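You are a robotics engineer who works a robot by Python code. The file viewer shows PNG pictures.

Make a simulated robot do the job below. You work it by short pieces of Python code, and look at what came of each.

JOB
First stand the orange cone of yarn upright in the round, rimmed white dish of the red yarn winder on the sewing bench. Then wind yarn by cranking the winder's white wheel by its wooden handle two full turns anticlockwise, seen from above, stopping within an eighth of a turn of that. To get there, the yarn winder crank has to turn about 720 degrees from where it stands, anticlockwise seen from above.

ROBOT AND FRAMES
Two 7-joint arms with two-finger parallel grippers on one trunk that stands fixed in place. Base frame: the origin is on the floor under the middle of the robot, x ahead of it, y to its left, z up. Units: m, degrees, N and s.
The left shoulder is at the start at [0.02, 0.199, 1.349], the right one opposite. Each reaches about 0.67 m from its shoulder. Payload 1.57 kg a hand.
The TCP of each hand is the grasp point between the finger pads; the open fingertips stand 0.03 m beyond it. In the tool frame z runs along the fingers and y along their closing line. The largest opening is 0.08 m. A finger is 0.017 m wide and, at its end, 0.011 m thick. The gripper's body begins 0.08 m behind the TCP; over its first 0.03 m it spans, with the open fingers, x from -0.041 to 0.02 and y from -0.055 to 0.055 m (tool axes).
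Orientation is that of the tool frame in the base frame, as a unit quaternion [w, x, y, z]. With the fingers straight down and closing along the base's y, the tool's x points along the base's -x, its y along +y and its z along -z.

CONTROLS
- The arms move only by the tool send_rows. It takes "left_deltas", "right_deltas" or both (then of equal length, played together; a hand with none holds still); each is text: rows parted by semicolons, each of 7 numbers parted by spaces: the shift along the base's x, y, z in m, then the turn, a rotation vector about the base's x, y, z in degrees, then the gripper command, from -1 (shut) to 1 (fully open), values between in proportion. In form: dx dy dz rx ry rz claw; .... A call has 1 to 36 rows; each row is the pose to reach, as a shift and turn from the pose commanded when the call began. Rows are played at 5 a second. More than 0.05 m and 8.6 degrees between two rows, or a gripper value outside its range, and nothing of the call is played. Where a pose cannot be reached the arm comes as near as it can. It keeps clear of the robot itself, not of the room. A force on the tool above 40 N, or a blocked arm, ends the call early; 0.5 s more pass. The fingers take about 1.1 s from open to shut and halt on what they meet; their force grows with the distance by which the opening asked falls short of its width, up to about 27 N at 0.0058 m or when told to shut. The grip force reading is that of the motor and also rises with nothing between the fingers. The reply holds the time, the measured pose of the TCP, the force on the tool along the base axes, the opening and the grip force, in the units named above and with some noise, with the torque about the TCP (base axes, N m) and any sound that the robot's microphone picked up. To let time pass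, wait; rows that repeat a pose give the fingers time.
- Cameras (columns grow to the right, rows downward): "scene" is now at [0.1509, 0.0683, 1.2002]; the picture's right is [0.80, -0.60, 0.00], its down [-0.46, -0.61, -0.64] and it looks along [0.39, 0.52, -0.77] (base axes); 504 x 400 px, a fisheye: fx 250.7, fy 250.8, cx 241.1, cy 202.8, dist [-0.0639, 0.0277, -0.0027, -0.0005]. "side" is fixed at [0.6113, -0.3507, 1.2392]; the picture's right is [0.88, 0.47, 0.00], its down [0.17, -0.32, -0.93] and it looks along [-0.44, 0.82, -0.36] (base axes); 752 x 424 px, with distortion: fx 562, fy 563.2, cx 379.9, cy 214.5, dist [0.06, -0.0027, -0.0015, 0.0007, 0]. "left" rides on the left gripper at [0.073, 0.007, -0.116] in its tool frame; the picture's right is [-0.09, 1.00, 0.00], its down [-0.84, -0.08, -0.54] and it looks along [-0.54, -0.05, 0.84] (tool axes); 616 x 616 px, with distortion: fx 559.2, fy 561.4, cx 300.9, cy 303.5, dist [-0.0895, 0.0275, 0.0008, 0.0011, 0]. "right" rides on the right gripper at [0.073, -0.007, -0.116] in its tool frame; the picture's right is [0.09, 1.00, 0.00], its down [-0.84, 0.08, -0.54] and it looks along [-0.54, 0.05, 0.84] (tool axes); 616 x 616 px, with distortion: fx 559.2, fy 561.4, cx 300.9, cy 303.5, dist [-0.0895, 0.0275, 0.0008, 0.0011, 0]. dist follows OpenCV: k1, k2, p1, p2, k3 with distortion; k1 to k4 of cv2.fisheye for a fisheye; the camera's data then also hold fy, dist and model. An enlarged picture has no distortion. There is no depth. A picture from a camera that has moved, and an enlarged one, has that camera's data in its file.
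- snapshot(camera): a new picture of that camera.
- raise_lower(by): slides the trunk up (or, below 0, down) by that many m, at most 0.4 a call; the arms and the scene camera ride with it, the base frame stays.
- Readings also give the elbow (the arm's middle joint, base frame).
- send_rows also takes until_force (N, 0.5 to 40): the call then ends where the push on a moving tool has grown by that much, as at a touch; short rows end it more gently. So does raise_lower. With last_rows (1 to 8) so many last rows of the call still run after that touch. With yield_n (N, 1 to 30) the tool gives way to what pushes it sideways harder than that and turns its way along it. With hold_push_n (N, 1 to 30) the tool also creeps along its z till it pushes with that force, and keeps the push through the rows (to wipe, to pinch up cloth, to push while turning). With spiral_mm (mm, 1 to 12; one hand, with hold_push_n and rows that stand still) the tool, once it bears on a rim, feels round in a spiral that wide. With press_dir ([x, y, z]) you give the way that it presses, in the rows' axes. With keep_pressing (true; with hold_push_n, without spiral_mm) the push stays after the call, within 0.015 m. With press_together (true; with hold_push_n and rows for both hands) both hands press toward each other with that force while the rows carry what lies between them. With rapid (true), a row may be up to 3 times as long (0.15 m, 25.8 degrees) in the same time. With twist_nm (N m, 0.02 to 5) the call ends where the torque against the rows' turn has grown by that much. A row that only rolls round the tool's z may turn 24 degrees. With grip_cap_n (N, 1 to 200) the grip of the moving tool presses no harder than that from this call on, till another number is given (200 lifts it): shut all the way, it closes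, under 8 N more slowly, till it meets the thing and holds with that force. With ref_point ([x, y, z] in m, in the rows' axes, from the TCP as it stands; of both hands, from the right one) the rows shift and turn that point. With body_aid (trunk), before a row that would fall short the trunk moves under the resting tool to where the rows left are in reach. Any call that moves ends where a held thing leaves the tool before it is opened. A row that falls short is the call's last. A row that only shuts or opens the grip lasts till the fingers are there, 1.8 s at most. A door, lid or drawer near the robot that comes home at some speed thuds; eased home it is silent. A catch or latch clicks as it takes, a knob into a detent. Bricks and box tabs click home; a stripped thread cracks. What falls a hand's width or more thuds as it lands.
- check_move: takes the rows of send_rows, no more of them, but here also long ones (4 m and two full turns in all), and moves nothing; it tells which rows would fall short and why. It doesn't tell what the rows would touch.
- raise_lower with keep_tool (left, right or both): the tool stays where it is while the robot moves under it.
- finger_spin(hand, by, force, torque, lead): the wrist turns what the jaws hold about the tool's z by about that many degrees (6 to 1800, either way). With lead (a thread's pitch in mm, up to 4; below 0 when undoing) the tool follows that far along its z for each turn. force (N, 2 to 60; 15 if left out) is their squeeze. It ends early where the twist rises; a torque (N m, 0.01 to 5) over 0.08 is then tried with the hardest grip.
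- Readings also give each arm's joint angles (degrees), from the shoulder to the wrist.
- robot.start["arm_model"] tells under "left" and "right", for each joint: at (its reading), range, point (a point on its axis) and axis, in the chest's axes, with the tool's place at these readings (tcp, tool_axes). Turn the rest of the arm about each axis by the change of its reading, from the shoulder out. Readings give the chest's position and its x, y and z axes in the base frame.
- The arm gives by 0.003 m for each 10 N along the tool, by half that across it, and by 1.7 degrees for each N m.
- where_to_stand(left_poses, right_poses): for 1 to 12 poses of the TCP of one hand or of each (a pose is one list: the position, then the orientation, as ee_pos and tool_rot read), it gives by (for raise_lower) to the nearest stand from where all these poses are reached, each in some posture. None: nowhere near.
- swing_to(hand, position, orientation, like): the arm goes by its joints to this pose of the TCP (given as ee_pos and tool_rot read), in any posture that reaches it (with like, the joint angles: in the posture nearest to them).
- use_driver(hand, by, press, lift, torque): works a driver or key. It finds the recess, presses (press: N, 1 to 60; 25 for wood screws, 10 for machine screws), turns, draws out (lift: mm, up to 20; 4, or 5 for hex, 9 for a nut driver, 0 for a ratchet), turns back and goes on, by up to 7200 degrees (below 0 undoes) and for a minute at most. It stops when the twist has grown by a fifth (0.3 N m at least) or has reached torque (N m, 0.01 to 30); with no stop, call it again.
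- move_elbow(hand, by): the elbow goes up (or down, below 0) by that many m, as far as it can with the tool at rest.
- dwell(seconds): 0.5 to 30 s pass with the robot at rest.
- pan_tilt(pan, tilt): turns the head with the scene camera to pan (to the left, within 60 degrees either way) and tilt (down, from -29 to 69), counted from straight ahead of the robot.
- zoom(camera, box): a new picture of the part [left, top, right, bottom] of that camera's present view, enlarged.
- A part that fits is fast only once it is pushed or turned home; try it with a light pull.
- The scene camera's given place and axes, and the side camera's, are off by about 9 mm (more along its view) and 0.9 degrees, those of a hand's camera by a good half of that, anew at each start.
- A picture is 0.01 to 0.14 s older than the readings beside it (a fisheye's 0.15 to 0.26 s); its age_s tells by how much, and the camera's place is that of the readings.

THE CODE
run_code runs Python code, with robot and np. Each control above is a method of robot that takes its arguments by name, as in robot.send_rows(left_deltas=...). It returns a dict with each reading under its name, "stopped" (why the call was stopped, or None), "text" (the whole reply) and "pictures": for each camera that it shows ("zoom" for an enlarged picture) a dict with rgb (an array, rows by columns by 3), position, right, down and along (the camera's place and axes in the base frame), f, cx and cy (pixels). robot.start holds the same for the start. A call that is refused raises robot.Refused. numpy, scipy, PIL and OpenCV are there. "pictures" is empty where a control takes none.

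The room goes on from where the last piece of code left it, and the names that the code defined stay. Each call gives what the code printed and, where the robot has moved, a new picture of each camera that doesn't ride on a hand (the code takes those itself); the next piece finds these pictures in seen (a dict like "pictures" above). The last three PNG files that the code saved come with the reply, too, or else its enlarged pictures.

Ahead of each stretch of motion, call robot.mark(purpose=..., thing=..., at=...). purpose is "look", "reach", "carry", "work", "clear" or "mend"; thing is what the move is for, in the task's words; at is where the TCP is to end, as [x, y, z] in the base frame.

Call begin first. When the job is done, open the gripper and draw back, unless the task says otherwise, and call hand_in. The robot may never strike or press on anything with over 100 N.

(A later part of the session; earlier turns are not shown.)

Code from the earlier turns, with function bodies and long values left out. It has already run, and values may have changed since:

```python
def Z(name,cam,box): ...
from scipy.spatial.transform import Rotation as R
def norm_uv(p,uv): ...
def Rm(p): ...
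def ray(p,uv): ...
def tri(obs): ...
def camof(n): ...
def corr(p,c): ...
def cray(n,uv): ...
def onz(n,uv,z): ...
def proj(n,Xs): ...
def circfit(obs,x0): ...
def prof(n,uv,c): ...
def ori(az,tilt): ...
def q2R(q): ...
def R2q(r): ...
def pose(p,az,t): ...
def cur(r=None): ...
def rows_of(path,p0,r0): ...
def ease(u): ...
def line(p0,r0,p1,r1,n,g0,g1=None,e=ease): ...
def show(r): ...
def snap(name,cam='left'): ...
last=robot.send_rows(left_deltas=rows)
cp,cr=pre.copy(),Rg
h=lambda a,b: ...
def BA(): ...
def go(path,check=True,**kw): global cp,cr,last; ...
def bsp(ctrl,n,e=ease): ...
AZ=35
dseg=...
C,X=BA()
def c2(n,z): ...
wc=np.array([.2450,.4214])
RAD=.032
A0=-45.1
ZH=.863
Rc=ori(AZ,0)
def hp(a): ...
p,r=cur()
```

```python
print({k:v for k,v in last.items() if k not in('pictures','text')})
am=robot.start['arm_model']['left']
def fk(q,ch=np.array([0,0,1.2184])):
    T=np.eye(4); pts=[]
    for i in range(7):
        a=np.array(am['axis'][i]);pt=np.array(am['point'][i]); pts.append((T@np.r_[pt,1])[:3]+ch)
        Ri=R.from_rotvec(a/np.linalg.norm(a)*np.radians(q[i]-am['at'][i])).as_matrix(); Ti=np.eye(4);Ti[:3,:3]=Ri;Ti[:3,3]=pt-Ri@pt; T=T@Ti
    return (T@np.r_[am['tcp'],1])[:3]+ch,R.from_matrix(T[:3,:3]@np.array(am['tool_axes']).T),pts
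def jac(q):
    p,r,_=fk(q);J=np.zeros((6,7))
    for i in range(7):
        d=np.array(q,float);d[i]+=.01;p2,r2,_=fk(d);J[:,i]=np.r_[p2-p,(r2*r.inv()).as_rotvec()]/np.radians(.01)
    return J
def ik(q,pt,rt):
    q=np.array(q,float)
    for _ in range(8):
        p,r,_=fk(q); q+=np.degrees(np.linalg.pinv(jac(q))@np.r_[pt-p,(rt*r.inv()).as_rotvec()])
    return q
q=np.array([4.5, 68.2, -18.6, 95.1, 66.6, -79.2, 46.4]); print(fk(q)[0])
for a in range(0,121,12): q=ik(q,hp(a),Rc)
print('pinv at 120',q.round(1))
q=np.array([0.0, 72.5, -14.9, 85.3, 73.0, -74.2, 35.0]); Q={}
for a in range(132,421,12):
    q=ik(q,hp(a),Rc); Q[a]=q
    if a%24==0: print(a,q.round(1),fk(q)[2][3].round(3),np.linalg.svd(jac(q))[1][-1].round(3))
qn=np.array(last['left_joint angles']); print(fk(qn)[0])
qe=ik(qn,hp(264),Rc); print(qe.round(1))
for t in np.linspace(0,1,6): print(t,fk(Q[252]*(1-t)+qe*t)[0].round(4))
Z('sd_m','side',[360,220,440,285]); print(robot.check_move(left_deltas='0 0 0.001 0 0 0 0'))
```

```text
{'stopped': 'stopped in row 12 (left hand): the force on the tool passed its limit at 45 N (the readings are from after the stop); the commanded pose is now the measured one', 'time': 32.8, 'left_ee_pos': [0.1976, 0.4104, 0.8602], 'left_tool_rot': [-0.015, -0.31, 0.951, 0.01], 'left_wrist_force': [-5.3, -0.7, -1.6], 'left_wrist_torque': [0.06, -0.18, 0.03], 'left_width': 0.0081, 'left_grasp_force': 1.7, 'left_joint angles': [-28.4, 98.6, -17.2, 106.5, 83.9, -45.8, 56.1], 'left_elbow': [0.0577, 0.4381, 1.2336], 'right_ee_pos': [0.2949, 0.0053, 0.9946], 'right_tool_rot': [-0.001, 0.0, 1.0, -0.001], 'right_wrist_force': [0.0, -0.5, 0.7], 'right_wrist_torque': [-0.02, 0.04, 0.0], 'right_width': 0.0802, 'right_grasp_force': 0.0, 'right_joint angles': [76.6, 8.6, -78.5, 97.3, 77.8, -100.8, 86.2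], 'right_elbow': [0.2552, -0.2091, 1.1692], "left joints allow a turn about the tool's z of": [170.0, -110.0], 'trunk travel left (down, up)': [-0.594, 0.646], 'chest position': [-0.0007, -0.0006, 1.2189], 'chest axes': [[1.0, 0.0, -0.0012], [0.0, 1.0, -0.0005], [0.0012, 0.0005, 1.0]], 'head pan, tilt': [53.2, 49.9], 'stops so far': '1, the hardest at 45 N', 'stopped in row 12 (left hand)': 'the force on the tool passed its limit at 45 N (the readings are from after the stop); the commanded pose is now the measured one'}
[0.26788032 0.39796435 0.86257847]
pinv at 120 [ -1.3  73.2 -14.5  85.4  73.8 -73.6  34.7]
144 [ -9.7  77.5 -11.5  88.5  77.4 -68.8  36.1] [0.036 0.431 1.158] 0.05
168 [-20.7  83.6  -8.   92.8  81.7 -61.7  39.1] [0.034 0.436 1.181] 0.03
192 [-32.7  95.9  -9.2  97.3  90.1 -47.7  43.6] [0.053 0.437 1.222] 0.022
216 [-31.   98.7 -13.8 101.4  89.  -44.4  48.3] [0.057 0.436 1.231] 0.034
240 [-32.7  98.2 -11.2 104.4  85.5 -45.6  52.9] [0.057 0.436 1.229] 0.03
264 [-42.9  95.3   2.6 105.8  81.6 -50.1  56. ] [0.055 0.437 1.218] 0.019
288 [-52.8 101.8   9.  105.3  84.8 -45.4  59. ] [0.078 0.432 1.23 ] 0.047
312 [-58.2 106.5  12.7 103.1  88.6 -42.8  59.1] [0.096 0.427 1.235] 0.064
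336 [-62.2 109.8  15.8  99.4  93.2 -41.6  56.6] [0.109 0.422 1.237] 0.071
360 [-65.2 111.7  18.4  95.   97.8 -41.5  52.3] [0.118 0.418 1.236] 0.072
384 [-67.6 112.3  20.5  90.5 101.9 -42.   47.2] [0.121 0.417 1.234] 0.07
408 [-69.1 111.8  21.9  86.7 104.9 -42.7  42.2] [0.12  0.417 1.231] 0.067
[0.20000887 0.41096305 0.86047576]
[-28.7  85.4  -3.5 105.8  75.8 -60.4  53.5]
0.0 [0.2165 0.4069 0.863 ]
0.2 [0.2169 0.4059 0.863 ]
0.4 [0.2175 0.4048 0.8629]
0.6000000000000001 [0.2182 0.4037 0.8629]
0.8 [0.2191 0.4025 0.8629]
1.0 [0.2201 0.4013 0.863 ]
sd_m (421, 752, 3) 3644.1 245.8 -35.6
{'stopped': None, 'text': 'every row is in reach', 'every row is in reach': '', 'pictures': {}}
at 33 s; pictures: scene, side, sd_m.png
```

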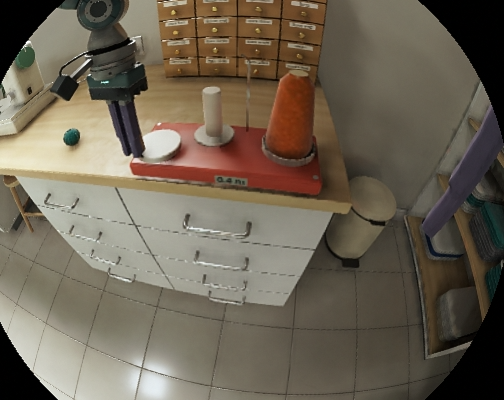

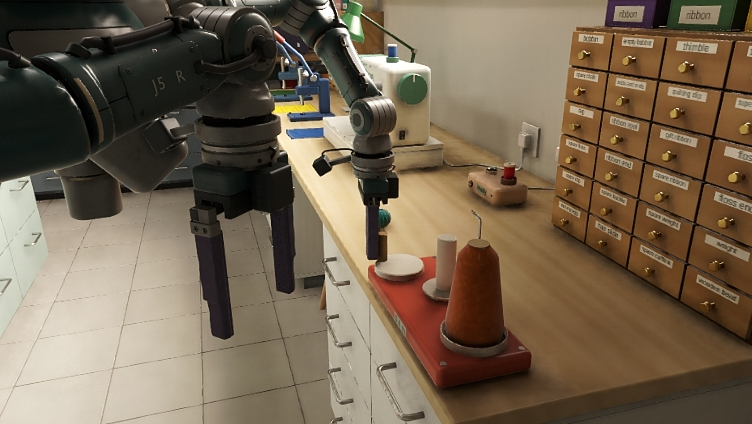

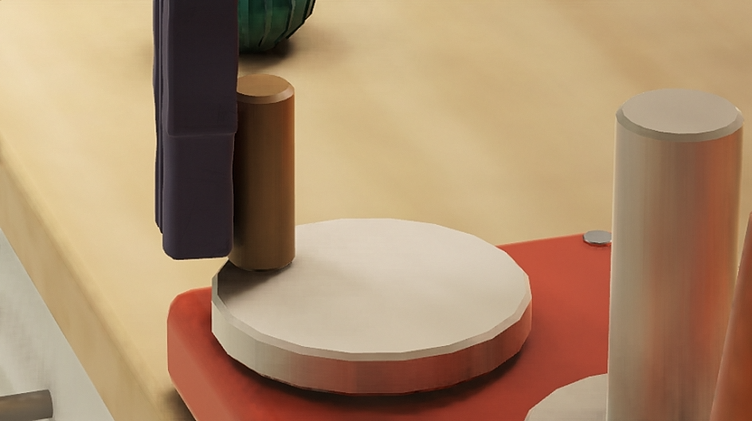

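```python
hs=onz('sd_m',(265,85.5),.8721); print('side',hs)
o,d=cray('sd_m',(265,85.5))
aa=np.arange(200,260,.25); e=[np.linalg.norm(np.cross(np.r_[hp(a)[:2],.8721]-o,d)) for a in aa]; print(aa[np.argmin(e)],min(e))
hl=onz('l8',(312,395),.8721); print('hand',hl,np.degrees(np.arctan2(*(hl[:2]-wc)[::-1]))%360-A0,np.linalg.norm(hl[:2]-wc))
def swivel(q,zt,pt,rt):
    q=ik(q,pt,rt)
    for _ in range(400):
        n=np.linalg.svd(jac(q))[2][-1]; z=fk(q)[2][3][2]
        if abs(z-zt)<.002: break
        if (fk(q+n*.5)[2][3][2]-z)*(zt-z)<0: n=-n
        q=ik(q+n*1.0,pt,rt)
    return q
for dz in (0,.06):
  for zt in (1.10,1.07,1.04,1.02):
    off=np.array([0,0,-dz]); q=swivel(qn,zt,hp(228)+off,Rc); q0=q.copy(); sm=1; mx=0; qs=[]
    for a in range(240,725,12):
        q2=ik(q,hp(a)+off,Rc); mx=max(mx,np.abs(q2-q).max()); q=q2; sm=min(sm,np.linalg.svd(jac(q))[1][-1]); qs.append(q)
    qs=np.array(qs); print(dz,zt,q0.round(0),fk(q0)[2][3].round(3),'min sv',round(sm,3),'max step',round(mx,1),qs.min(0).round(0),qs.max(0).round(0))
```

```text
side [0.21467103 0.42079155 0.8721    ]
223.0 0.001116938331834401
hand [0.21257619 0.41990715 0.8721    ] 227.73613833789673 0.032458161925327314
0 1.1 [ 155.  121. -163.  103.   60.  -86.   38.] [-0.007  0.407  1.101] min sv 0.074 max step 3.5 [ 154.  118. -184.   84.   57.  -90.   29.] [ 184.  123. -163.  106.   63.  -84.   45.]
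0 1.07 [ 160.  130. -159.  103.   52.  -95.   32.] [-0.007  0.387  1.071] min sv 0.086 max step 2.8 [ 160.  127. -176.   84.   49.  -97.   25.] [ 185.  131. -159.  106.   54.  -92.   38.]
0 1.04 [ 166.  140. -154.  103.   43. -103.   24.] [1.000e-03 3.600e-01 1.041e+00] min sv 0.095 max step 2.3 [ 166.  135. -168.   84.   39. -106.   18.] [ 186.  142. -153.  106.   44. -100.   30.]
0 1.02 [ 171.  148. -149.  103.   34. -109.   17.] [0.013 0.338 1.022] min sv 0.1 max step 2.3 [ 171.  142. -161.   84.   30. -111.   12.] [ 189.  150. -149.  106.   35. -105.   22.]
0.06 1.1 [-18.  62.  -3.  92.  60. -70.  38.] [0.009 0.408 1.101] min sv 0.075 max step 3.1 [-18.  53. -15.  71.  54. -78.  26.] [  9.  62.  -3.  95.  63. -70.  43.]
0.06 1.07 [-18.  52.   7.  92.  53. -79.  32.] [1.000e-03 3.890e-01 1.072e+00] min sv 0.078 max step 2.8 [-18.  47.  -6.  71.  48. -83.  22.] [  7.  53.   7.  95.  55. -78.  38.]
0.06 1.04 [-14.  41.  16.  92.  42. -88.  24.] [1.000e-03 3.600e-01 1.041e+00] min sv 0.082 max step 2.4 [-14.  38.   5.  71.  38. -91.  17.] [  7.  44.  16.  95.  44. -86.  29.]
0.06 1.02 [-11.  32.  23.  92.  34. -94.  17.] [0.007 0.336 1.021] min sv 0.085 max step 2.4 [-11.  30.  13.  71.  29. -96.  11.] [  8.  37.  24.  95.  35. -90.  22.]
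at 33 s; pictures: none, as the robot has not moved
```

```python
AH=227
for zt in (1.08,1.065,1.05):
    q=swivel(np.array([-10,55,-5,103,50,-88,35.]),zt,hp(AH),Rc); q0=q.copy(); sm=1; mx=0; qs=[]
    for a in range(239,725,12):
        q2=ik(q,hp(a),Rc); mx=max(mx,np.abs(q2-q).max()); q=q2; sm=min(sm,np.linalg.svd(jac(q))[1][-1]); qs.append(q)
    qs=np.array(qs); print(zt,q0.round(0),fk(q0)[2][3].round(3),'min sv',round(sm,3),'max step',round(mx,1),qs.min(0).round(0),qs.max(0).round(0))
    if zt==1.065: qg=q0
for up in (.02,.045):
    qt=ik(qg,hp(AH)+[0,0,up],Rc); print(up,qt.round(1))
    for t in np.linspace(0,1,9):
        p,r,_=fk(qn*(1-t)+qt*t); print('  ',p.round(4),(r*Rc.inv()).as_rotvec(degrees=True).round(1),r.inv().apply(hp(AH)-p).round(4))
```

```text
1.08 [-22.  53.  19. 103.  55. -92.  34.] [-0.008  0.395  1.082] min sv 0.082 max step 3.0 [-22.  52.   1.  84.  52. -95.  27.] [  4.  57.  20. 106.  57. -90.  41.]
1.065 [-19.  48.  22. 103.  51. -96.  31.] [-0.006  0.384  1.067] min sv 0.087 max step 2.7 [-19.  47.   5.  84.  48. -99.  24.] [  5.  52.  22. 106.  53. -94.  37.]
1.05 [ -16.   43.   24.  103.   46. -100.   27.] [-0.003  0.371  1.051] min sv 0.092 max step 2.4 [ -16.   42.    9.   84.   43. -103.   21.] [  6.  48.  25. 106.  47. -97.  33.]
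0.02 [-19.4  49.7  24.5 105.9  53.4 -99.4  32.1]
   [0.2    0.411  0.8605] [0.5 1.7 1.1] [-0.016  -0.     -0.0028]
   [0.2114 0.4024 0.861 ] [-0.1  0.7 -2. ] [-0.0112  0.0142 -0.0021]
   [0.2218 0.3978 0.8636] [-0.3 -0.4 -4.3] [-0.0039  0.0239  0.0004]
   [0.2303 0.397  0.8677] [-0.  -1.4 -5.7] [0.0037 0.0289 0.0042]
   [0.2358 0.3993 0.8724] [ 0.4 -2.2 -6.3] [0.0102 0.0295 0.0086]
   [0.2374 0.404  0.877 ] [ 0.8 -2.5 -5.9] [0.014  0.0262 0.0131]
   [0.2343 0.41   0.8808] [ 1.1 -2.3 -4.6] [0.0139 0.0198 0.017 ]
   [0.2262 0.416  0.8829] [ 0.9 -1.5 -2.6] [0.0094 0.0108 0.0196]
   [0.213  0.4203 0.883 ] [-0. -0.  0.] [ 0.   -0.    0.02]
0.045 [ -19.4   51.6   27.8  108.9   56.3 -103.8   33.8]
   [0.2    0.411  0.8605] [0.5 1.7 1.1] [-0.016  -0.     -0.0028]
   [0.2118 0.4006 0.8632] [-0.3  1.  -2. ] [-0.0118  0.0159  0.0001]
   [0.2227 0.3947 0.8685] [-0.5 -0.  -4.3] [-0.0048  0.027   0.0052]
   [0.2315 0.3931 0.8755] [-0.3 -1.  -5.8] [0.003  0.0329 0.012 ]
   [0.2372 0.3952 0.8835] [ 0.1 -1.7 -6.4] [0.0097 0.0339 0.0198]
   [0.2388 0.4003 0.8915] [ 0.6 -2.1 -6. ] [0.0138 0.0303 0.0277]
   [0.2355 0.4071 0.8988] [ 0.9 -2.  -4.8] [0.0141 0.023  0.0352]
   [0.227  0.4143 0.9045] [ 0.8 -1.3 -2.7] [0.0096 0.0126 0.0412]
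   [0.213  0.4203 0.908 ] [0. 0. 0.] [-0.    -0.     0.045]
at 33 s; pictures: none, as the robot has not moved
```

```python
robot.mark(purpose='mend',thing='wooden handle of the yarn winder crank',at=[float(a) for a in hp(AH)])
up=np.array([cp[0],cp[1],.918])
go([(cp,cr,.25)]+line(cp,cr,up,cr,8,.25))
qn=np.array(last['left_joint angles'])
qg=swivel(np.array([-10,55,-5,103,50,-88,35.]),1.07,hp(AH),Rc)
qt=qg.copy()
for dz in np.linspace(0,.052,6): qt=ik(qt,hp(AH)+[0,0,dz],Rc)
print(qt.round(1))
for t in np.linspace(0,1,9): print(fk(qn*(1-t)+qt*t)[0].round(4))
snap('l9')
```

```text
stopped None
time: 37.6
left_ee_pos: [0.201, 0.4111, 0.9207]
left_tool_rot: [-0.011, -0.308, 0.951, 0.012]
left_wrist_force: [0.2, -0.4, -0.9]
left_wrist_torque: [-0.03, -0.01, -0.01]
left_width: 0.0497
left_grasp_force: 0.1
left_joint angles: [13.7, 103.8, -47.9, 114.4, 88.7, -55.7, 53.4]
left_elbow: [0.0274, 0.436, 1.2631]
left joints allow a turn about the tool's z of: [220.0, -110.0]
trunk travel left (down, up): [-0.594, 0.646]
chest position: [0.0003, -0.0003, 1.219]
head pan, tilt: [53.2, 49.9]
stops so far: 1, the hardest at 45 N
[ -20.5   53.5   28.5  109.6   58.5 -103.6   35.1]
[0.2003 0.4111 0.9194]
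[0.2218 0.3926 0.9166]
[0.24   0.3781 0.9161]
[0.2539 0.3691 0.9173]
[0.2626 0.3668 0.9193]
[0.2644 0.3719 0.9209]
[0.2579 0.3837 0.921 ]
[0.2412 0.4008 0.9191]
[0.213  0.4203 0.915 ]
at 38 s; pictures: scene, side, l9.png
```

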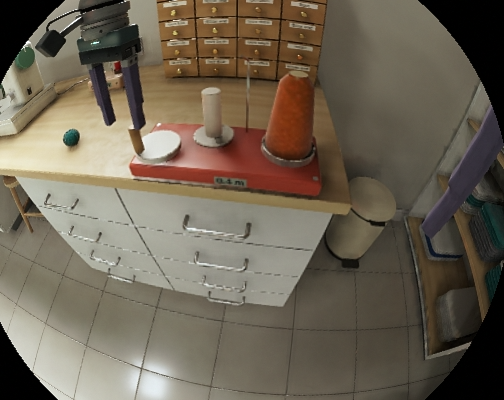

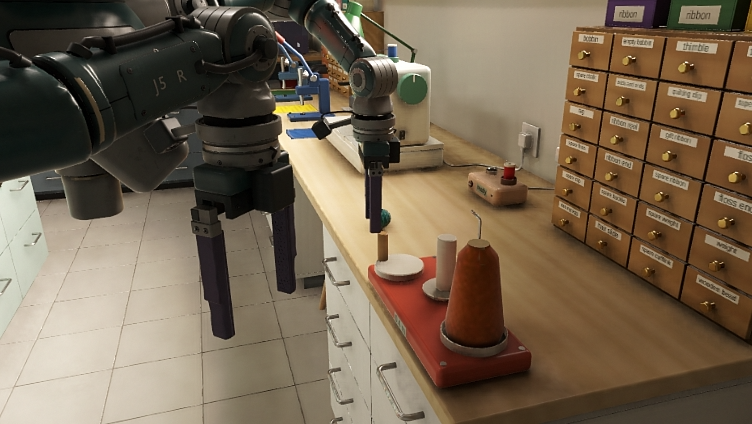

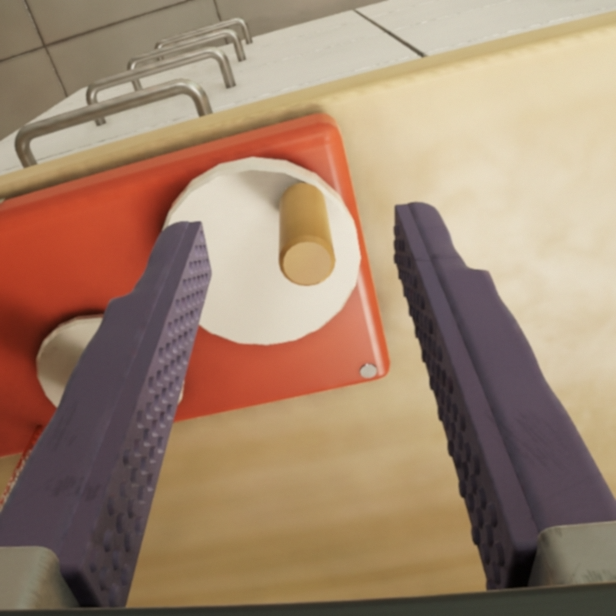

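```python
p,r,_=fk(qn); q=qn.copy()
for zt in np.arange(1.25,1.07,-.02):
    q=swivel(q,zt,p,r); print(round(zt,2),q.round(0),round(np.linalg.svd(jac(q))[1][-1],3))
hl=onz('l9',(307,263),.8721); print('hand',hl,np.degrees(np.arctan2(*(hl[:2]-wc)[::-1]))%360-A0,np.linalg.norm(hl[:2]-wc), onz('l9',(368,371),.8093))
```

```text
1.25 [ 22. 102. -54. 114.  87. -58.  53.] 0.115
1.23 [ 51. 100. -79. 114.  84. -65.  53.] 0.13
1.21 [  85.  100. -108.  114.   81.  -71.   52.] 0.134
1.19 [ 110.  103. -128.  114.   78.  -77.   51.] 0.114
1.17 [ 126.  107. -139.  114.   74.  -82.   49.] 0.093
1.15 [ 137.  111. -145.  114.   71.  -88.   47.] 0.086
1.13 [ 144.  116. -148.  114.   68.  -94.   45.] 0.088
1.11 [ 150.  121. -150.  114.   64.  -99.   43.] 0.094
1.09 [ 156.  126. -150.  114.   60. -105.   40.] 0.103
hand [0.21331052 0.42202977 0.8721    ] 223.96150029762808 0.031695734687361886 [0.27655555 0.49943238 0.8093    ]
at 38 s; pictures: none, as the robot has not moved
```

```python
AH=223
pt=hp(AH)+[0,0,.058]; qt=ik(qt,pt,Rc); print(qt.round(1))
last=robot.swing_to(hand='left',position=[float(a) for a in pt],orientation=R2q(Rc),like=[float(a) for a in qt]); show(last)
snap('l10'); Z('sd_m','side',[360,220,440,285]);
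```

```text
[ -20.5   54.    29.5  109.7   59.3 -104.5   35. ]
stopped None
time: 40.3
left_ee_pos: [0.2131, 0.4224, 0.9202]
left_tool_rot: [-0.001, -0.301, 0.954, -0.001]
left_wrist_force: [-0.2, 0.6, -0.3]
left_wrist_torque: [0.03, -0.01, -0.01]
left_width: 0.0497
left_grasp_force: 0.0
left_joint angles: [-20.4, 53.6, 29.5, 109.6, 58.9, -104.6, 34.7]
left_elbow: [-0.0065, 0.3999, 1.0906]
trunk travel left (down, up): [-0.594, 0.646]
chest position: [0.0003, -0.0003, 1.2193]
head pan, tilt: [53.2, 49.9]
stops so far: 1, the hardest at 45 N
sd_m (421, 752, 3) 3644.1 245.8 -35.6
at 40 s; pictures: scene, side, l10.png, sd_m.png
```

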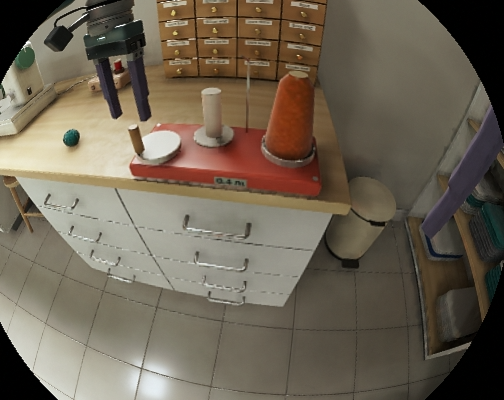

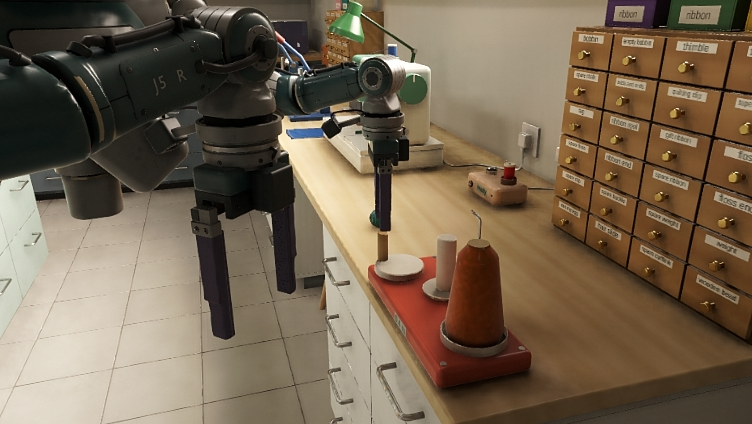

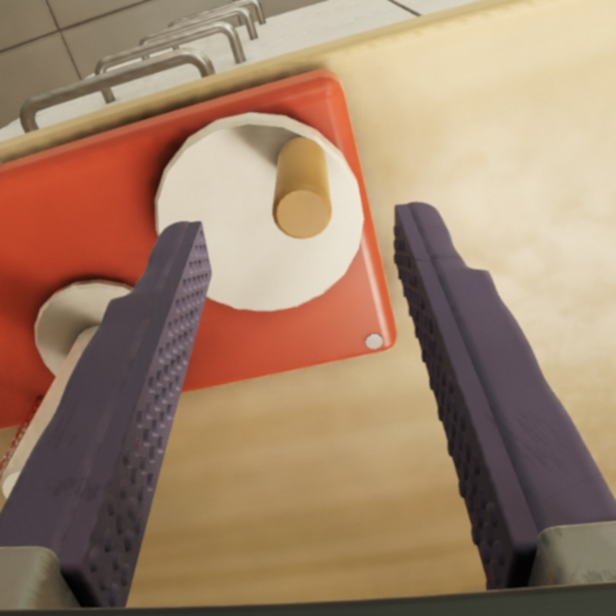

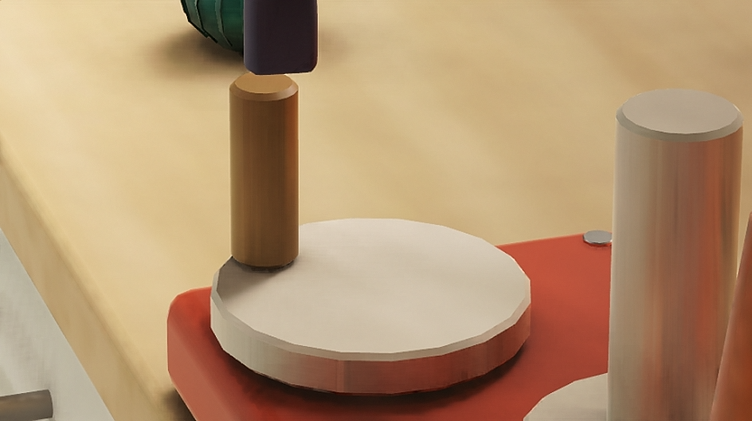

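```python
cp,cr=pt.copy(),Rc
go(line(cp,cr,hp(AH),Rc,7,.25,-.1)+[(hp(AH),Rc,-1)],grip_cap_n=15)
snap('l11')
if last['stopped'] is None and .016<last['left_width']<.02 and np.linalg.norm(last['left_wrist_force'])<8:
    robot.mark(purpose='work',thing='wooden handle of the yarn winder crank',at=[float(a) for a in hp(720)])
    go([(hp(a),Rc,-1) for a in np.linspace(AH,370,18)[1:]],until_force=20)
    snap('l12'); Z('sc_k','scene',[115,80,255,200]); print(hp(370))
```

```text
stopped None
time: 43.4
left_ee_pos: [0.2128, 0.4226, 0.8622]
left_tool_rot: [-0.001, -0.3, 0.954, -0.001]
left_wrist_force: [-0.8, -0.2, 0.3]
left_wrist_torque: [0.01, 0.03, -0.01]
left_width: 0.0177
left_grasp_force: 13.9
left_joint angles: [-21.3, 52.8, 19.5, 102.2, 55.3, -91.7, 33.2]
left_elbow: [-0.0104, 0.3949, 1.082]
left joints allow a turn about the tool's z of: [220.0, -170.0]
trunk travel left (down, up): [-0.594, 0.646]
chest position: [0.0003, -0.0003, 1.2186]
head pan, tilt: [53.2, 49.9]
stops so far: 1, the hardest at 45 N
stopped None
time: 47.3
left_ee_pos: [0.2722, 0.4008, 0.8627]
left_tool_rot: [-0.006, -0.3, 0.954, -0.002]
left_wrist_force: [-0.1, -5.3, 0.0]
left_wrist_torque: [0.0, 0.18, 0.09]
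left_width: 0.0178
left_grasp_force: 15.8
left_joint angles: [1.9, 51.4, 1.5, 92.5, 51.8, -95.1, 36.1]
left_elbow: [0.0538, 0.3843, 1.0717]
left joints allow a turn about the tool's z of: [220.0, -220.0]
trunk travel left (down, up): [-0.594, 0.646]
chest position: [-0.0013, -0.0012, 1.2183]
head pan, tilt: [53.2, 49.9]
stops so far: 1, the hardest at 45 N
sc_k (504, 504, 3) 728.8 458.8 479.3
[0.27118079 0.40299983 0.863     ]
at 47 s; pictures: scene, side, l11.png, l12.png, sc_k.png
```

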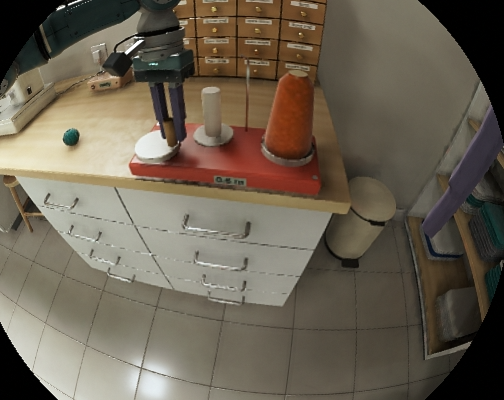

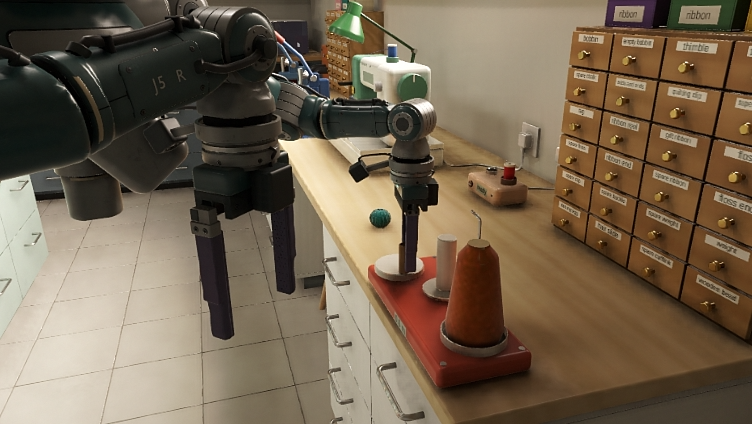

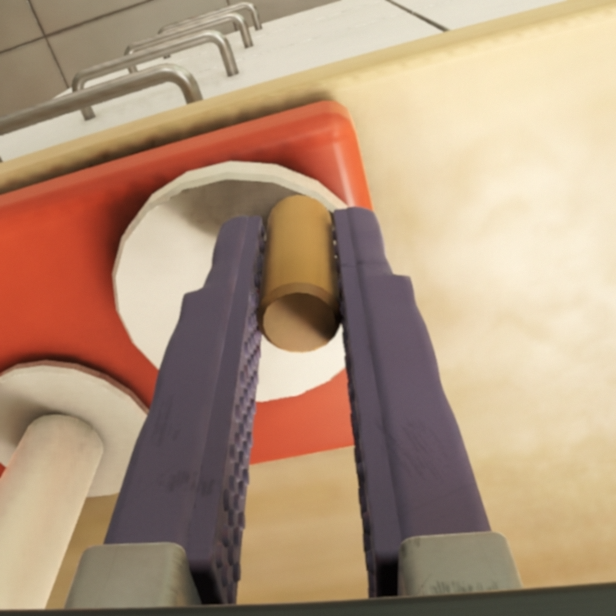

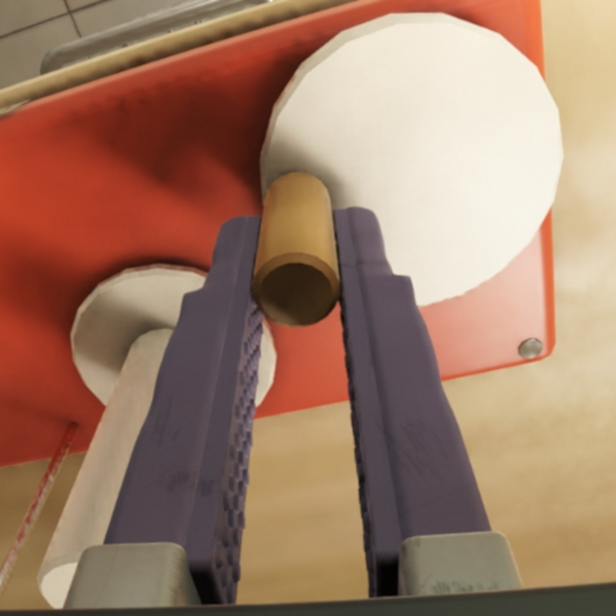

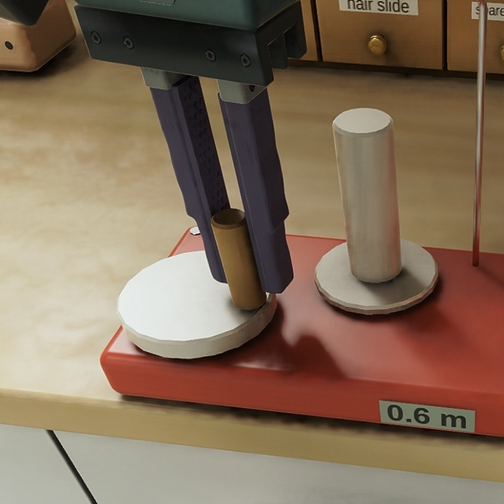

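```python
def hang(n,uv,uvA=None):
    hl=onz(n,uv,.8721)
    if uvA is not None: print('screw offset',(onz(n,uvA,.8093)-X['A']).round(4))
    p,r=cur(); a=(np.degrees(np.arctan2(*(hl[:2]-wc)[::-1]))-A0)%360
    print('handle',hl.round(4),'angle',round(a,1),'rad',np.linalg.norm(hl[:2]-wc).round(4),'in tool',r.inv().apply(hl-p).round(4)); return a
a1=hang('l12',(296,293),(530,349))
q=np.array(last['left_joint angles']); qs=[]; sm=1
plan=[(a1,az) for az in np.linspace(35,-22,8)]+[(a1+(538-a1)*t,-22+105*t) for t in np.linspace(0,1,16)]+[(538,az) for az in np.linspace(83,-20,12)]+[(538+185*t,-20+107*t) for t in np.linspace(0,1,16)]
for a,az in plan: q=ik(q,hp(a),ori(az,0)); qs.append(q); sm=min(sm,np.linalg.svd(jac(q))[1][-1])
print(sm,np.min(qs,0).round(0),np.max(qs,0).round(0))
print(robot.check_move(left_deltas=rows_of([(hp(a),ori(az,0),0) for a,az in plan[1::2]],cp,cr))['text'])
if 345<a1<360:
    robot.mark(purpose='mend',thing='wooden handle of the yarn winder crank',at=[float(a) for a in hp(a1)])
    go([(cp,cr,-.15)]+line(cp,cr,hp(a1),ori(-22,0),11,-.15))
    snap('l13'); Z('sd_k','side',[350,160,530,320]);
```

```text
screw offset [-0.0005 -0.0025 -0.    ]
handle [0.2649 0.394  0.8721] angle 351.1 rad 0.0338 in tool [ 0.01   -0.0014 -0.0093]
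0.07051591327716389 [ -25.   43.   -5.   84.   43. -101.  -21.] [  4.  64.  22. 106.  65. -81.  83.]
every row is in reach
stopped None
time: 50.7
left_ee_pos: [0.2633, 0.3966, 0.8629]
left_tool_rot: [0.0, 0.19, 0.982, -0.001]
left_wrist_force: [0.3, 0.1, 0.3]
left_wrist_torque: [0.0, -0.01, 0.02]
left_width: 0.0339
left_grasp_force: 0.0
left_joint angles: [-1.4, 60.4, -5.5, 96.5, 60.0, -87.0, -13.6]
left_elbow: [0.0438, 0.405, 1.0971]
left joints allow a turn about the tool's z of: [160.0, -280.0]
trunk travel left (down, up): [-0.594, 0.646]
chest position: [0.0006, -0.0005, 1.2176]
head pan, tilt: [53.2, 49.9]
stops so far: 1, the hardest at 45 N
sd_k (421, 752, 3) 1482.3 218.3 143.1
at 51 s; pictures: scene, side, l13.png, sd_k.png
```

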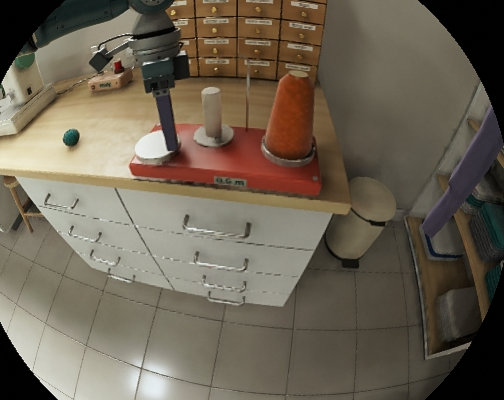

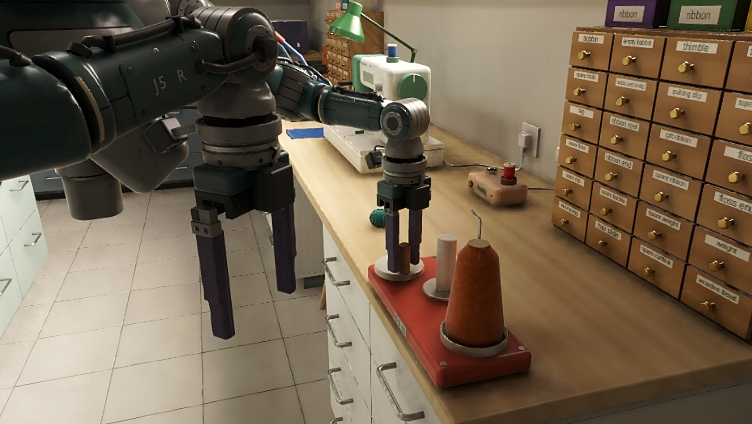

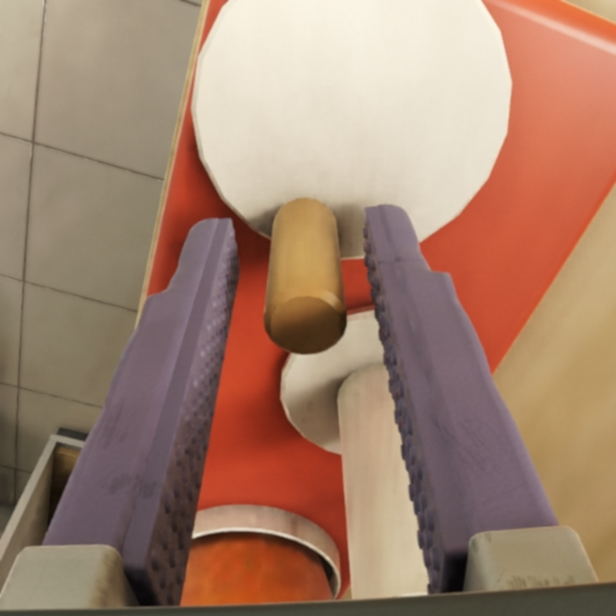

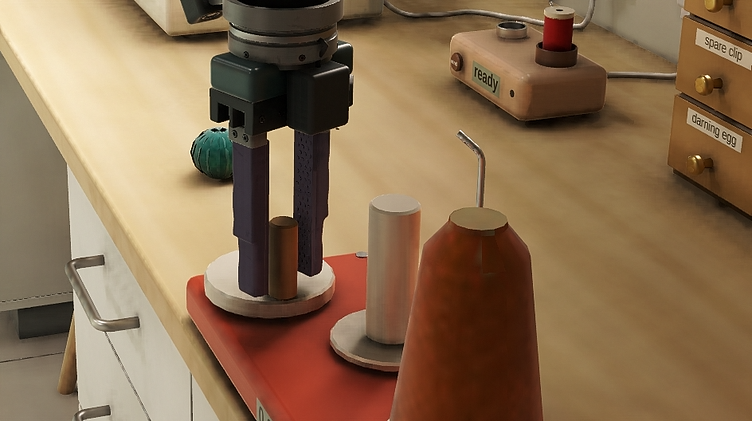

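```python
robot.mark(purpose='work',thing='wooden handle of the yarn winder crank',at=[float(a) for a in hp(540)])
go([(cp,cr,-1)],check=False,grip_cap_n=12)
go([(hp(a1+(540-a1)*t),ori(-22+107*t,0),-1) for t in np.linspace(0,1,23)[1:]],until_force=20)
snap('l14'); Z('sc_k','scene',[115,80,255,200]); print(hp(540))
```

```text
stopped None
time: 52.0
left_ee_pos: [0.2629, 0.3971, 0.8629]
left_tool_rot: [0.001, 0.19, 0.982, -0.001]
left_wrist_force: [-2.2, 1.3, -0.1]
left_mean force: [-0.39, 0.18, -0.18]
left_wrist_torque: [0.0, -0.04, 0.01]
left_width: 0.0178
left_grasp_force: 10.4
left_joint angles: [-1.4, 60.4, -5.5, 96.5, 59.8, -87.0, -13.5]
left_elbow: [0.0438, 0.405, 1.0971]
left joints allow a turn about the tool's z of: [160.0, -280.0]
trunk travel left (down, up): [-0.594, 0.646]
chest position: [0.0003, -0.0004, 1.2176]
head pan, tilt: [53.3, 49.9]
stops so far: 1, the hardest at 45 N
stopped None
time: 56.9
left_ee_pos: [0.2235, 0.4446, 0.8633]
left_tool_rot: [0.002, -0.678, 0.735, 0.001]
left_wrist_force: [4.8, 1.6, 0.7]
left_wrist_torque: [-0.16, 0.32, 0.1]
left_width: 0.0179
left_grasp_force: 11.5
left_joint angles: [-12.4, 47.1, 22.3, 95.0, 48.3, -97.4, 74.1]
left_elbow: [0.0126, 0.3828, 1.0607]
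left joints allow a turn about the tool's z of: [260.0, -190.0]
trunk travel left (down, up): [-0.594, 0.646]
chest position: [0.0009, -0.0003, 1.2177]
head pan, tilt: [53.3, 49.9]
stops so far: 1, the hardest at 45 N
sc_k (504, 504, 3) 728.8 458.8 479.3
[0.22241211 0.44406687 0.863     ]
at 57 s; pictures: scene, side, l14.png, sc_k.png
```

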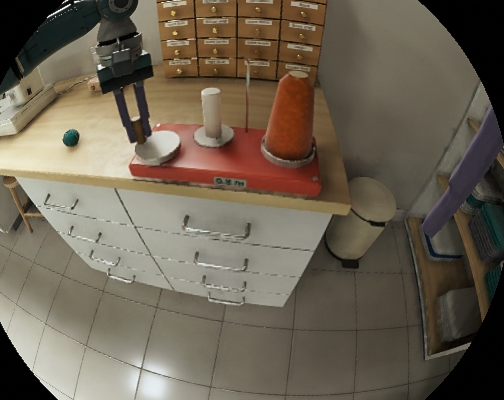

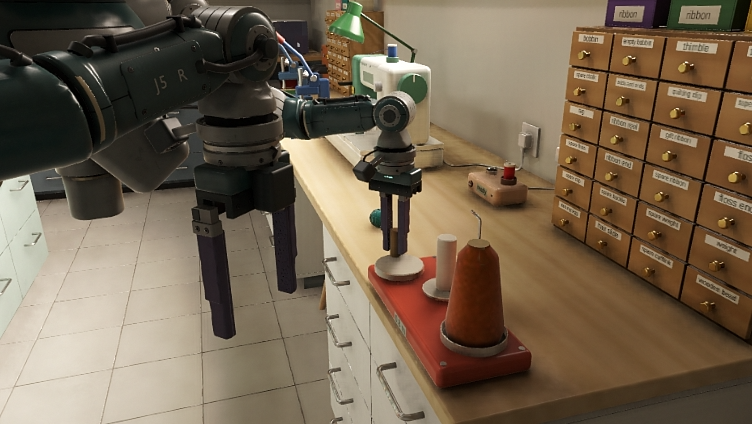

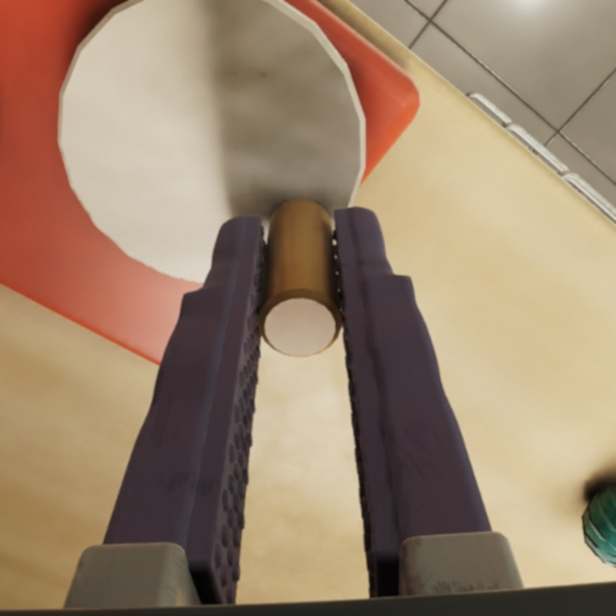

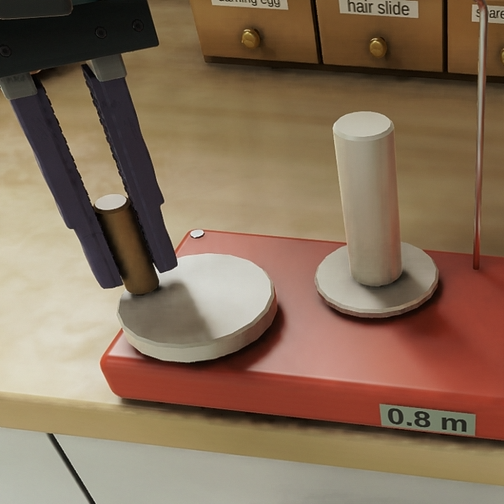

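```python
a2=hang('l14',(300.5,326))+360
if 528<a2<545:
    robot.mark(purpose='work',thing='wooden handle of the yarn winder crank',at=[float(a) for a in hp(723)])
    ok=go([(cp,cr,-.15)]+line(cp,cr,hp(a2),ori(-18,0),19,-.15)+[(hp(a2),ori(-18,0),-1)])
    snap('l15')
    if ok and last['stopped'] is None and .0165<last['left_width']<.019 and np.linalg.norm(last['left_wrist_force'])<8:
        go([(hp(a2+(723-a2)*t),ori(-18+105*t,0),-1) for t in np.linspace(0,1,23)[1:]],until_force=20)
        snap('l16'); Z('sc_k','scene',[115,80,255,200]); print(hp(723))
```

```text
handle [0.2258 0.4455 0.8721] angle 173.6 rad 0.0308 in tool [-0.0011 -0.0023 -0.0088]
stopped None
time: 63.0
left_ee_pos: [0.2252, 0.4469, 0.8627]
left_tool_rot: [0.0, 0.156, 0.988, -0.001]
left_wrist_force: [-0.1, -0.2, 0.2]
left_wrist_torque: [-0.06, -0.03, 0.01]
left_width: 0.0174
left_grasp_force: 11.3
left_joint angles: [-20.5, 63.5, 12.1, 94.0, 64.3, -82.2, -19.7]
left_elbow: [0.0085, 0.4152, 1.1124]
left joints allow a turn about the tool's z of: [160.0, -290.0]
trunk travel left (down, up): [-0.594, 0.646]
chest position: [0.0005, -0.0005, 1.2176]
head pan, tilt: [53.3, 49.9]
stops so far: 1, the hardest at 45 N
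stopped None
time: 67.8
left_ee_pos: [0.2672, 0.3998, 0.8634]
left_tool_rot: [-0.001, -0.688, 0.726, -0.001]
left_wrist_force: [-4.0, -1.5, 1.9]
left_wrist_torque: [0.01, -0.13, 0.07]
left_width: 0.0178
left_grasp_force: 11.7
left_joint angles: [1.5, 42.1, 11.0, 94.6, 42.2, -102.3, 81.9]
left_elbow: [0.0496, 0.3631, 1.0434]
left joints allow a turn about the tool's z of: [270.0, -170.0]
trunk travel left (down, up): [-0.594, 0.646]
chest position: [0.0001, -0.0005, 1.2176]
head pan, tilt: [53.3, 49.9]
stops so far: 1, the hardest at 45 N
sc_k (504, 504, 3) 728.8 458.8 479.3
[0.26874323 0.39994635 0.863     ]
at 68 s; pictures: scene, side, l15.png, l16.png, sc_k.png
```

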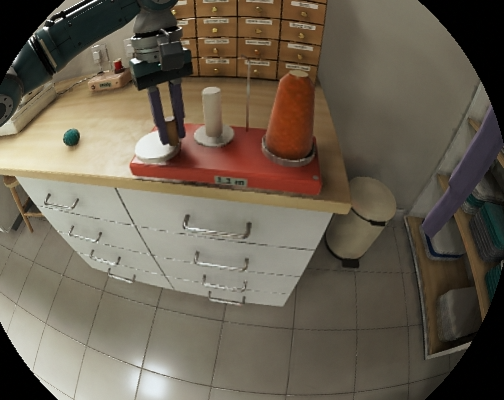

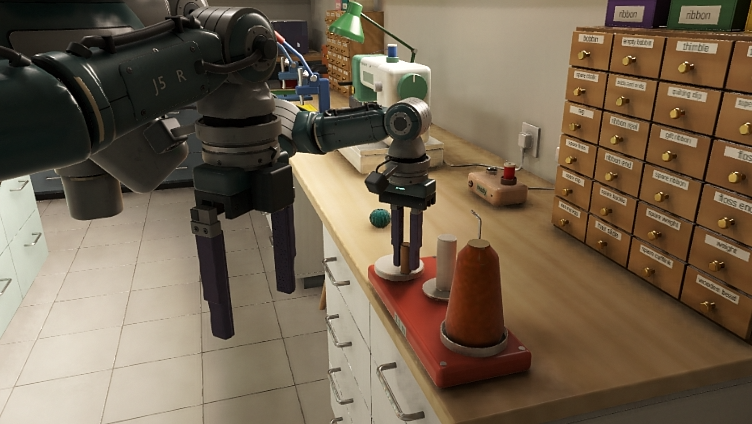

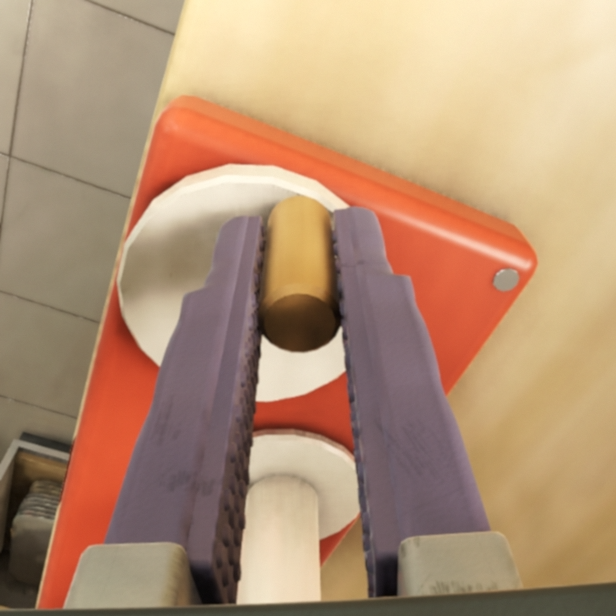

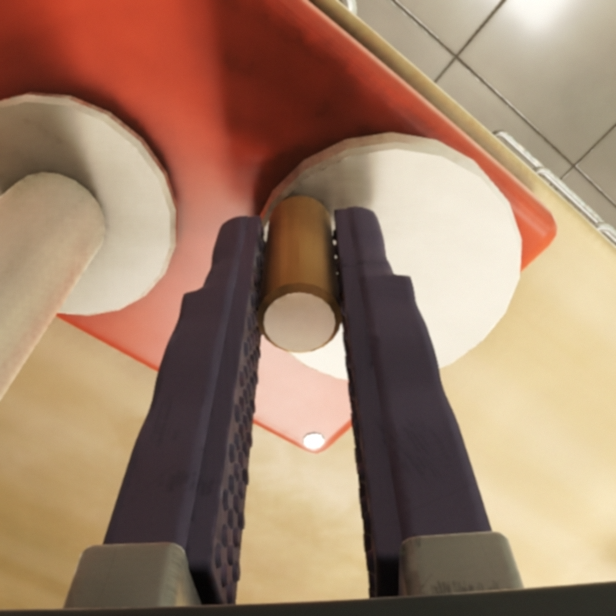

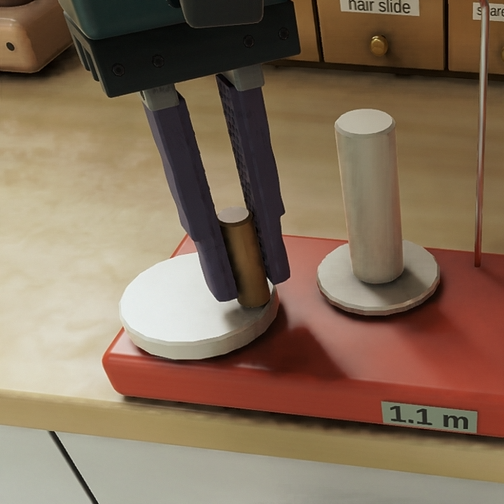

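```python
hang('l16',(299,321),(314,440))
end=np.array([.262,.405,1.02])
pts,u=bsp([cp,[cp[0],cp[1],.93],[.264,.403,.98],end],13)
back=[(q_,ori(87-35*ease(np.clip((a-.3)/.7,0,1)),28*np.clip((a-.2)/.8,0,1)),-.15+1.15*np.clip((a-.55)/.4,0,1)) for q_,a in zip(pts,u)]
q=np.array(last['left_joint angles']); qs=[]
for p_,r_,g in back: q=ik(q,p_,r_); qs.append(q)
print(np.min(qs,0).round(0),np.max(qs,0).round(0))
if np.min(qs,0)[5]>-114.5:
    robot.mark(purpose='clear',thing='wooden handle of the yarn winder crank',at=[float(a) for a in end])
    go([(cp,cr,-.15)]+back)
    Z('sd_e','side',[360,230,485,305]); Z('sc_e','scene',[115,55,335,205]); Z('sd_f','side',[390,210,570,380]);
```

```text
screw offset [ 0.001  -0.0018 -0.    ]
handle [0.2701 0.3981 0.8721] angle 2.2 rad 0.0343 in tool [ 0.0016 -0.003  -0.0087]
[ -10.   42.   11.   95.   42. -116.   69.] [   3.   58.   25.  136.   45. -103.   87.]
at 68 s; pictures: none, as the robot has not moved
```

```python
end=np.array([.275,.42,1.0])
pts,u=bsp([cp,[cp[0],cp[1],.93],[.27,.405,.97],end],13)
back=[(q_,ori(87-42*ease(np.clip((a-.15)/.85,0,1)),28*np.clip((a-.2)/.8,0,1)),-.15+1.15*np.clip((a-.6)/.38,0,1)) for q_,a in zip(pts,u)]
q=np.array(last['left_joint angles']); qs=[]
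for p_,r_,g in back:
    q=ik(q,p_,r_); qs.append(q)
    w=.02*(g+1); f=np.array([p_+r_.apply([x,s_*(w+t),z]) for x in(-.009,0,.009) for s_ in(-1,1) for t in (0,.015) for z in np.linspace(-.08,.03,12)])
    print(p_.round(3),[round(float(dseg(X[k],top,rad)),3) for k,top,rad in (('handle',.872,.009),('spindle',.902,.015),('rodt',.962,.003))])
print(np.min(qs,0).round(0),np.max(qs,0).round(0))
if np.min(qs,0)[5]>-114:
    robot.mark(purpose='clear',thing='wooden handle of the yarn winder crank',at=[float(a) for a in end])
    go([(cp,cr,-.15)]+back)
    Z('sd_e','side',[360,230,485,305]); Z('sc_e','scene',[115,55,335,205]); Z('sd_f','side',[390,210,570,380]);
```

```text
[0.269 0.4   0.865] [0.007, 0.025, 0.082]
[0.269 0.4   0.872] [0.007, 0.025, 0.082]
[0.269 0.4   0.882] [0.007, 0.025, 0.082]
[0.269 0.4   0.895] [0.007, 0.025, 0.082]
[0.269 0.401 0.909] [0.01, 0.025, 0.082]
[0.269 0.402 0.925] [0.023, 0.025, 0.083]
[0.27  0.404 0.941] [0.038, 0.026, 0.083]
[0.271 0.406 0.956] [0.054, 0.032, 0.077]
[0.272 0.409 0.971] [0.07, 0.042, 0.069]
[0.273 0.413 0.983] [0.083, 0.052, 0.064]
[0.274 0.416 0.992] [0.093, 0.06, 0.06]
[0.275 0.419 0.998] [0.1, 0.066, 0.059]
[0.275 0.42  1.   ] [0.102, 0.068, 0.059]
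[ -16.   42.   11.   95.   42. -111.   58.] [   3.   57.   28.  130.   44. -103.   84.]
Traceback (most recent call last):
  File "code33", line 13, in <module>
    go([(cp,cr,-.15)]+back)
    ~~^^^^^^^^^^^^^^^^^^^^^
  File "code12", line 8, in go
    last=robot.send_rows(left_deltas=rows,**kw); show(last)
Refused: row 8 steps farther than a row can; nothing moved
at 68 s; pictures: scene, side
```

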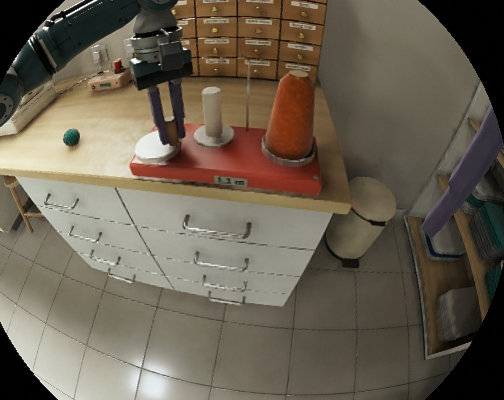

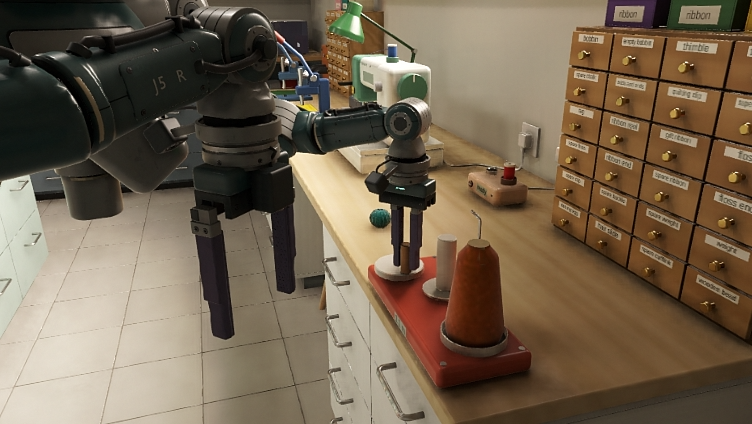

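```python
pts,u=bsp([cp,[cp[0],cp[1],.93],[.27,.405,.97],end],16)
back=[(q_,ori(87-42*ease(np.clip((a-.15)/.85,0,1)),28*np.clip((a-.2)/.8,0,1)),-.15+1.15*np.clip((a-.6)/.38,0,1)) for q_,a in zip(pts,u)]
robot.mark(purpose='clear',thing='wooden handle of the yarn winder crank',at=[float(a) for a in end])
go([(cp,cr,-.15)]+back)
Z('sd_e','side',[360,230,485,305]); Z('sc_e','scene',[115,55,335,205]); Z('sd_f','side',[390,210,570,380]);
```

```text
stopped None
time: 72.0
left_ee_pos: [0.2747, 0.4197, 0.9986]
left_tool_rot: [0.222, -0.372, 0.896, 0.094]
left_wrist_force: [-0.1, 0.3, 0.4]
left_wrist_torque: [0.03, 0.02, -0.03]
left_width: 0.0798
left_grasp_force: 0.0
left_joint angles: [-23.8, 64.7, 29.6, 130.2, 47.4, -96.9, 65.6]
left_elbow: [0.0022, 0.4224, 1.1223]
left joints allow a turn about the tool's z of: [250.0, -130.0]
trunk travel left (down, up): [-0.594, 0.646]
chest position: [0.0005, -0.0005, 1.2171]
head pan, tilt: [53.3, 49.9]
stops so far: 1, the hardest at 45 N
sd_e (421, 752, 3) 3161.1 137.1 -87.1
sc_e (504, 504, 3) 444.2 296.2 423.3
sd_f (421, 752, 3) 1398.2 128.7 11.1
at 72 s; pictures: scene, side, sd_e.png, sc_e.png, sd_f.png
```

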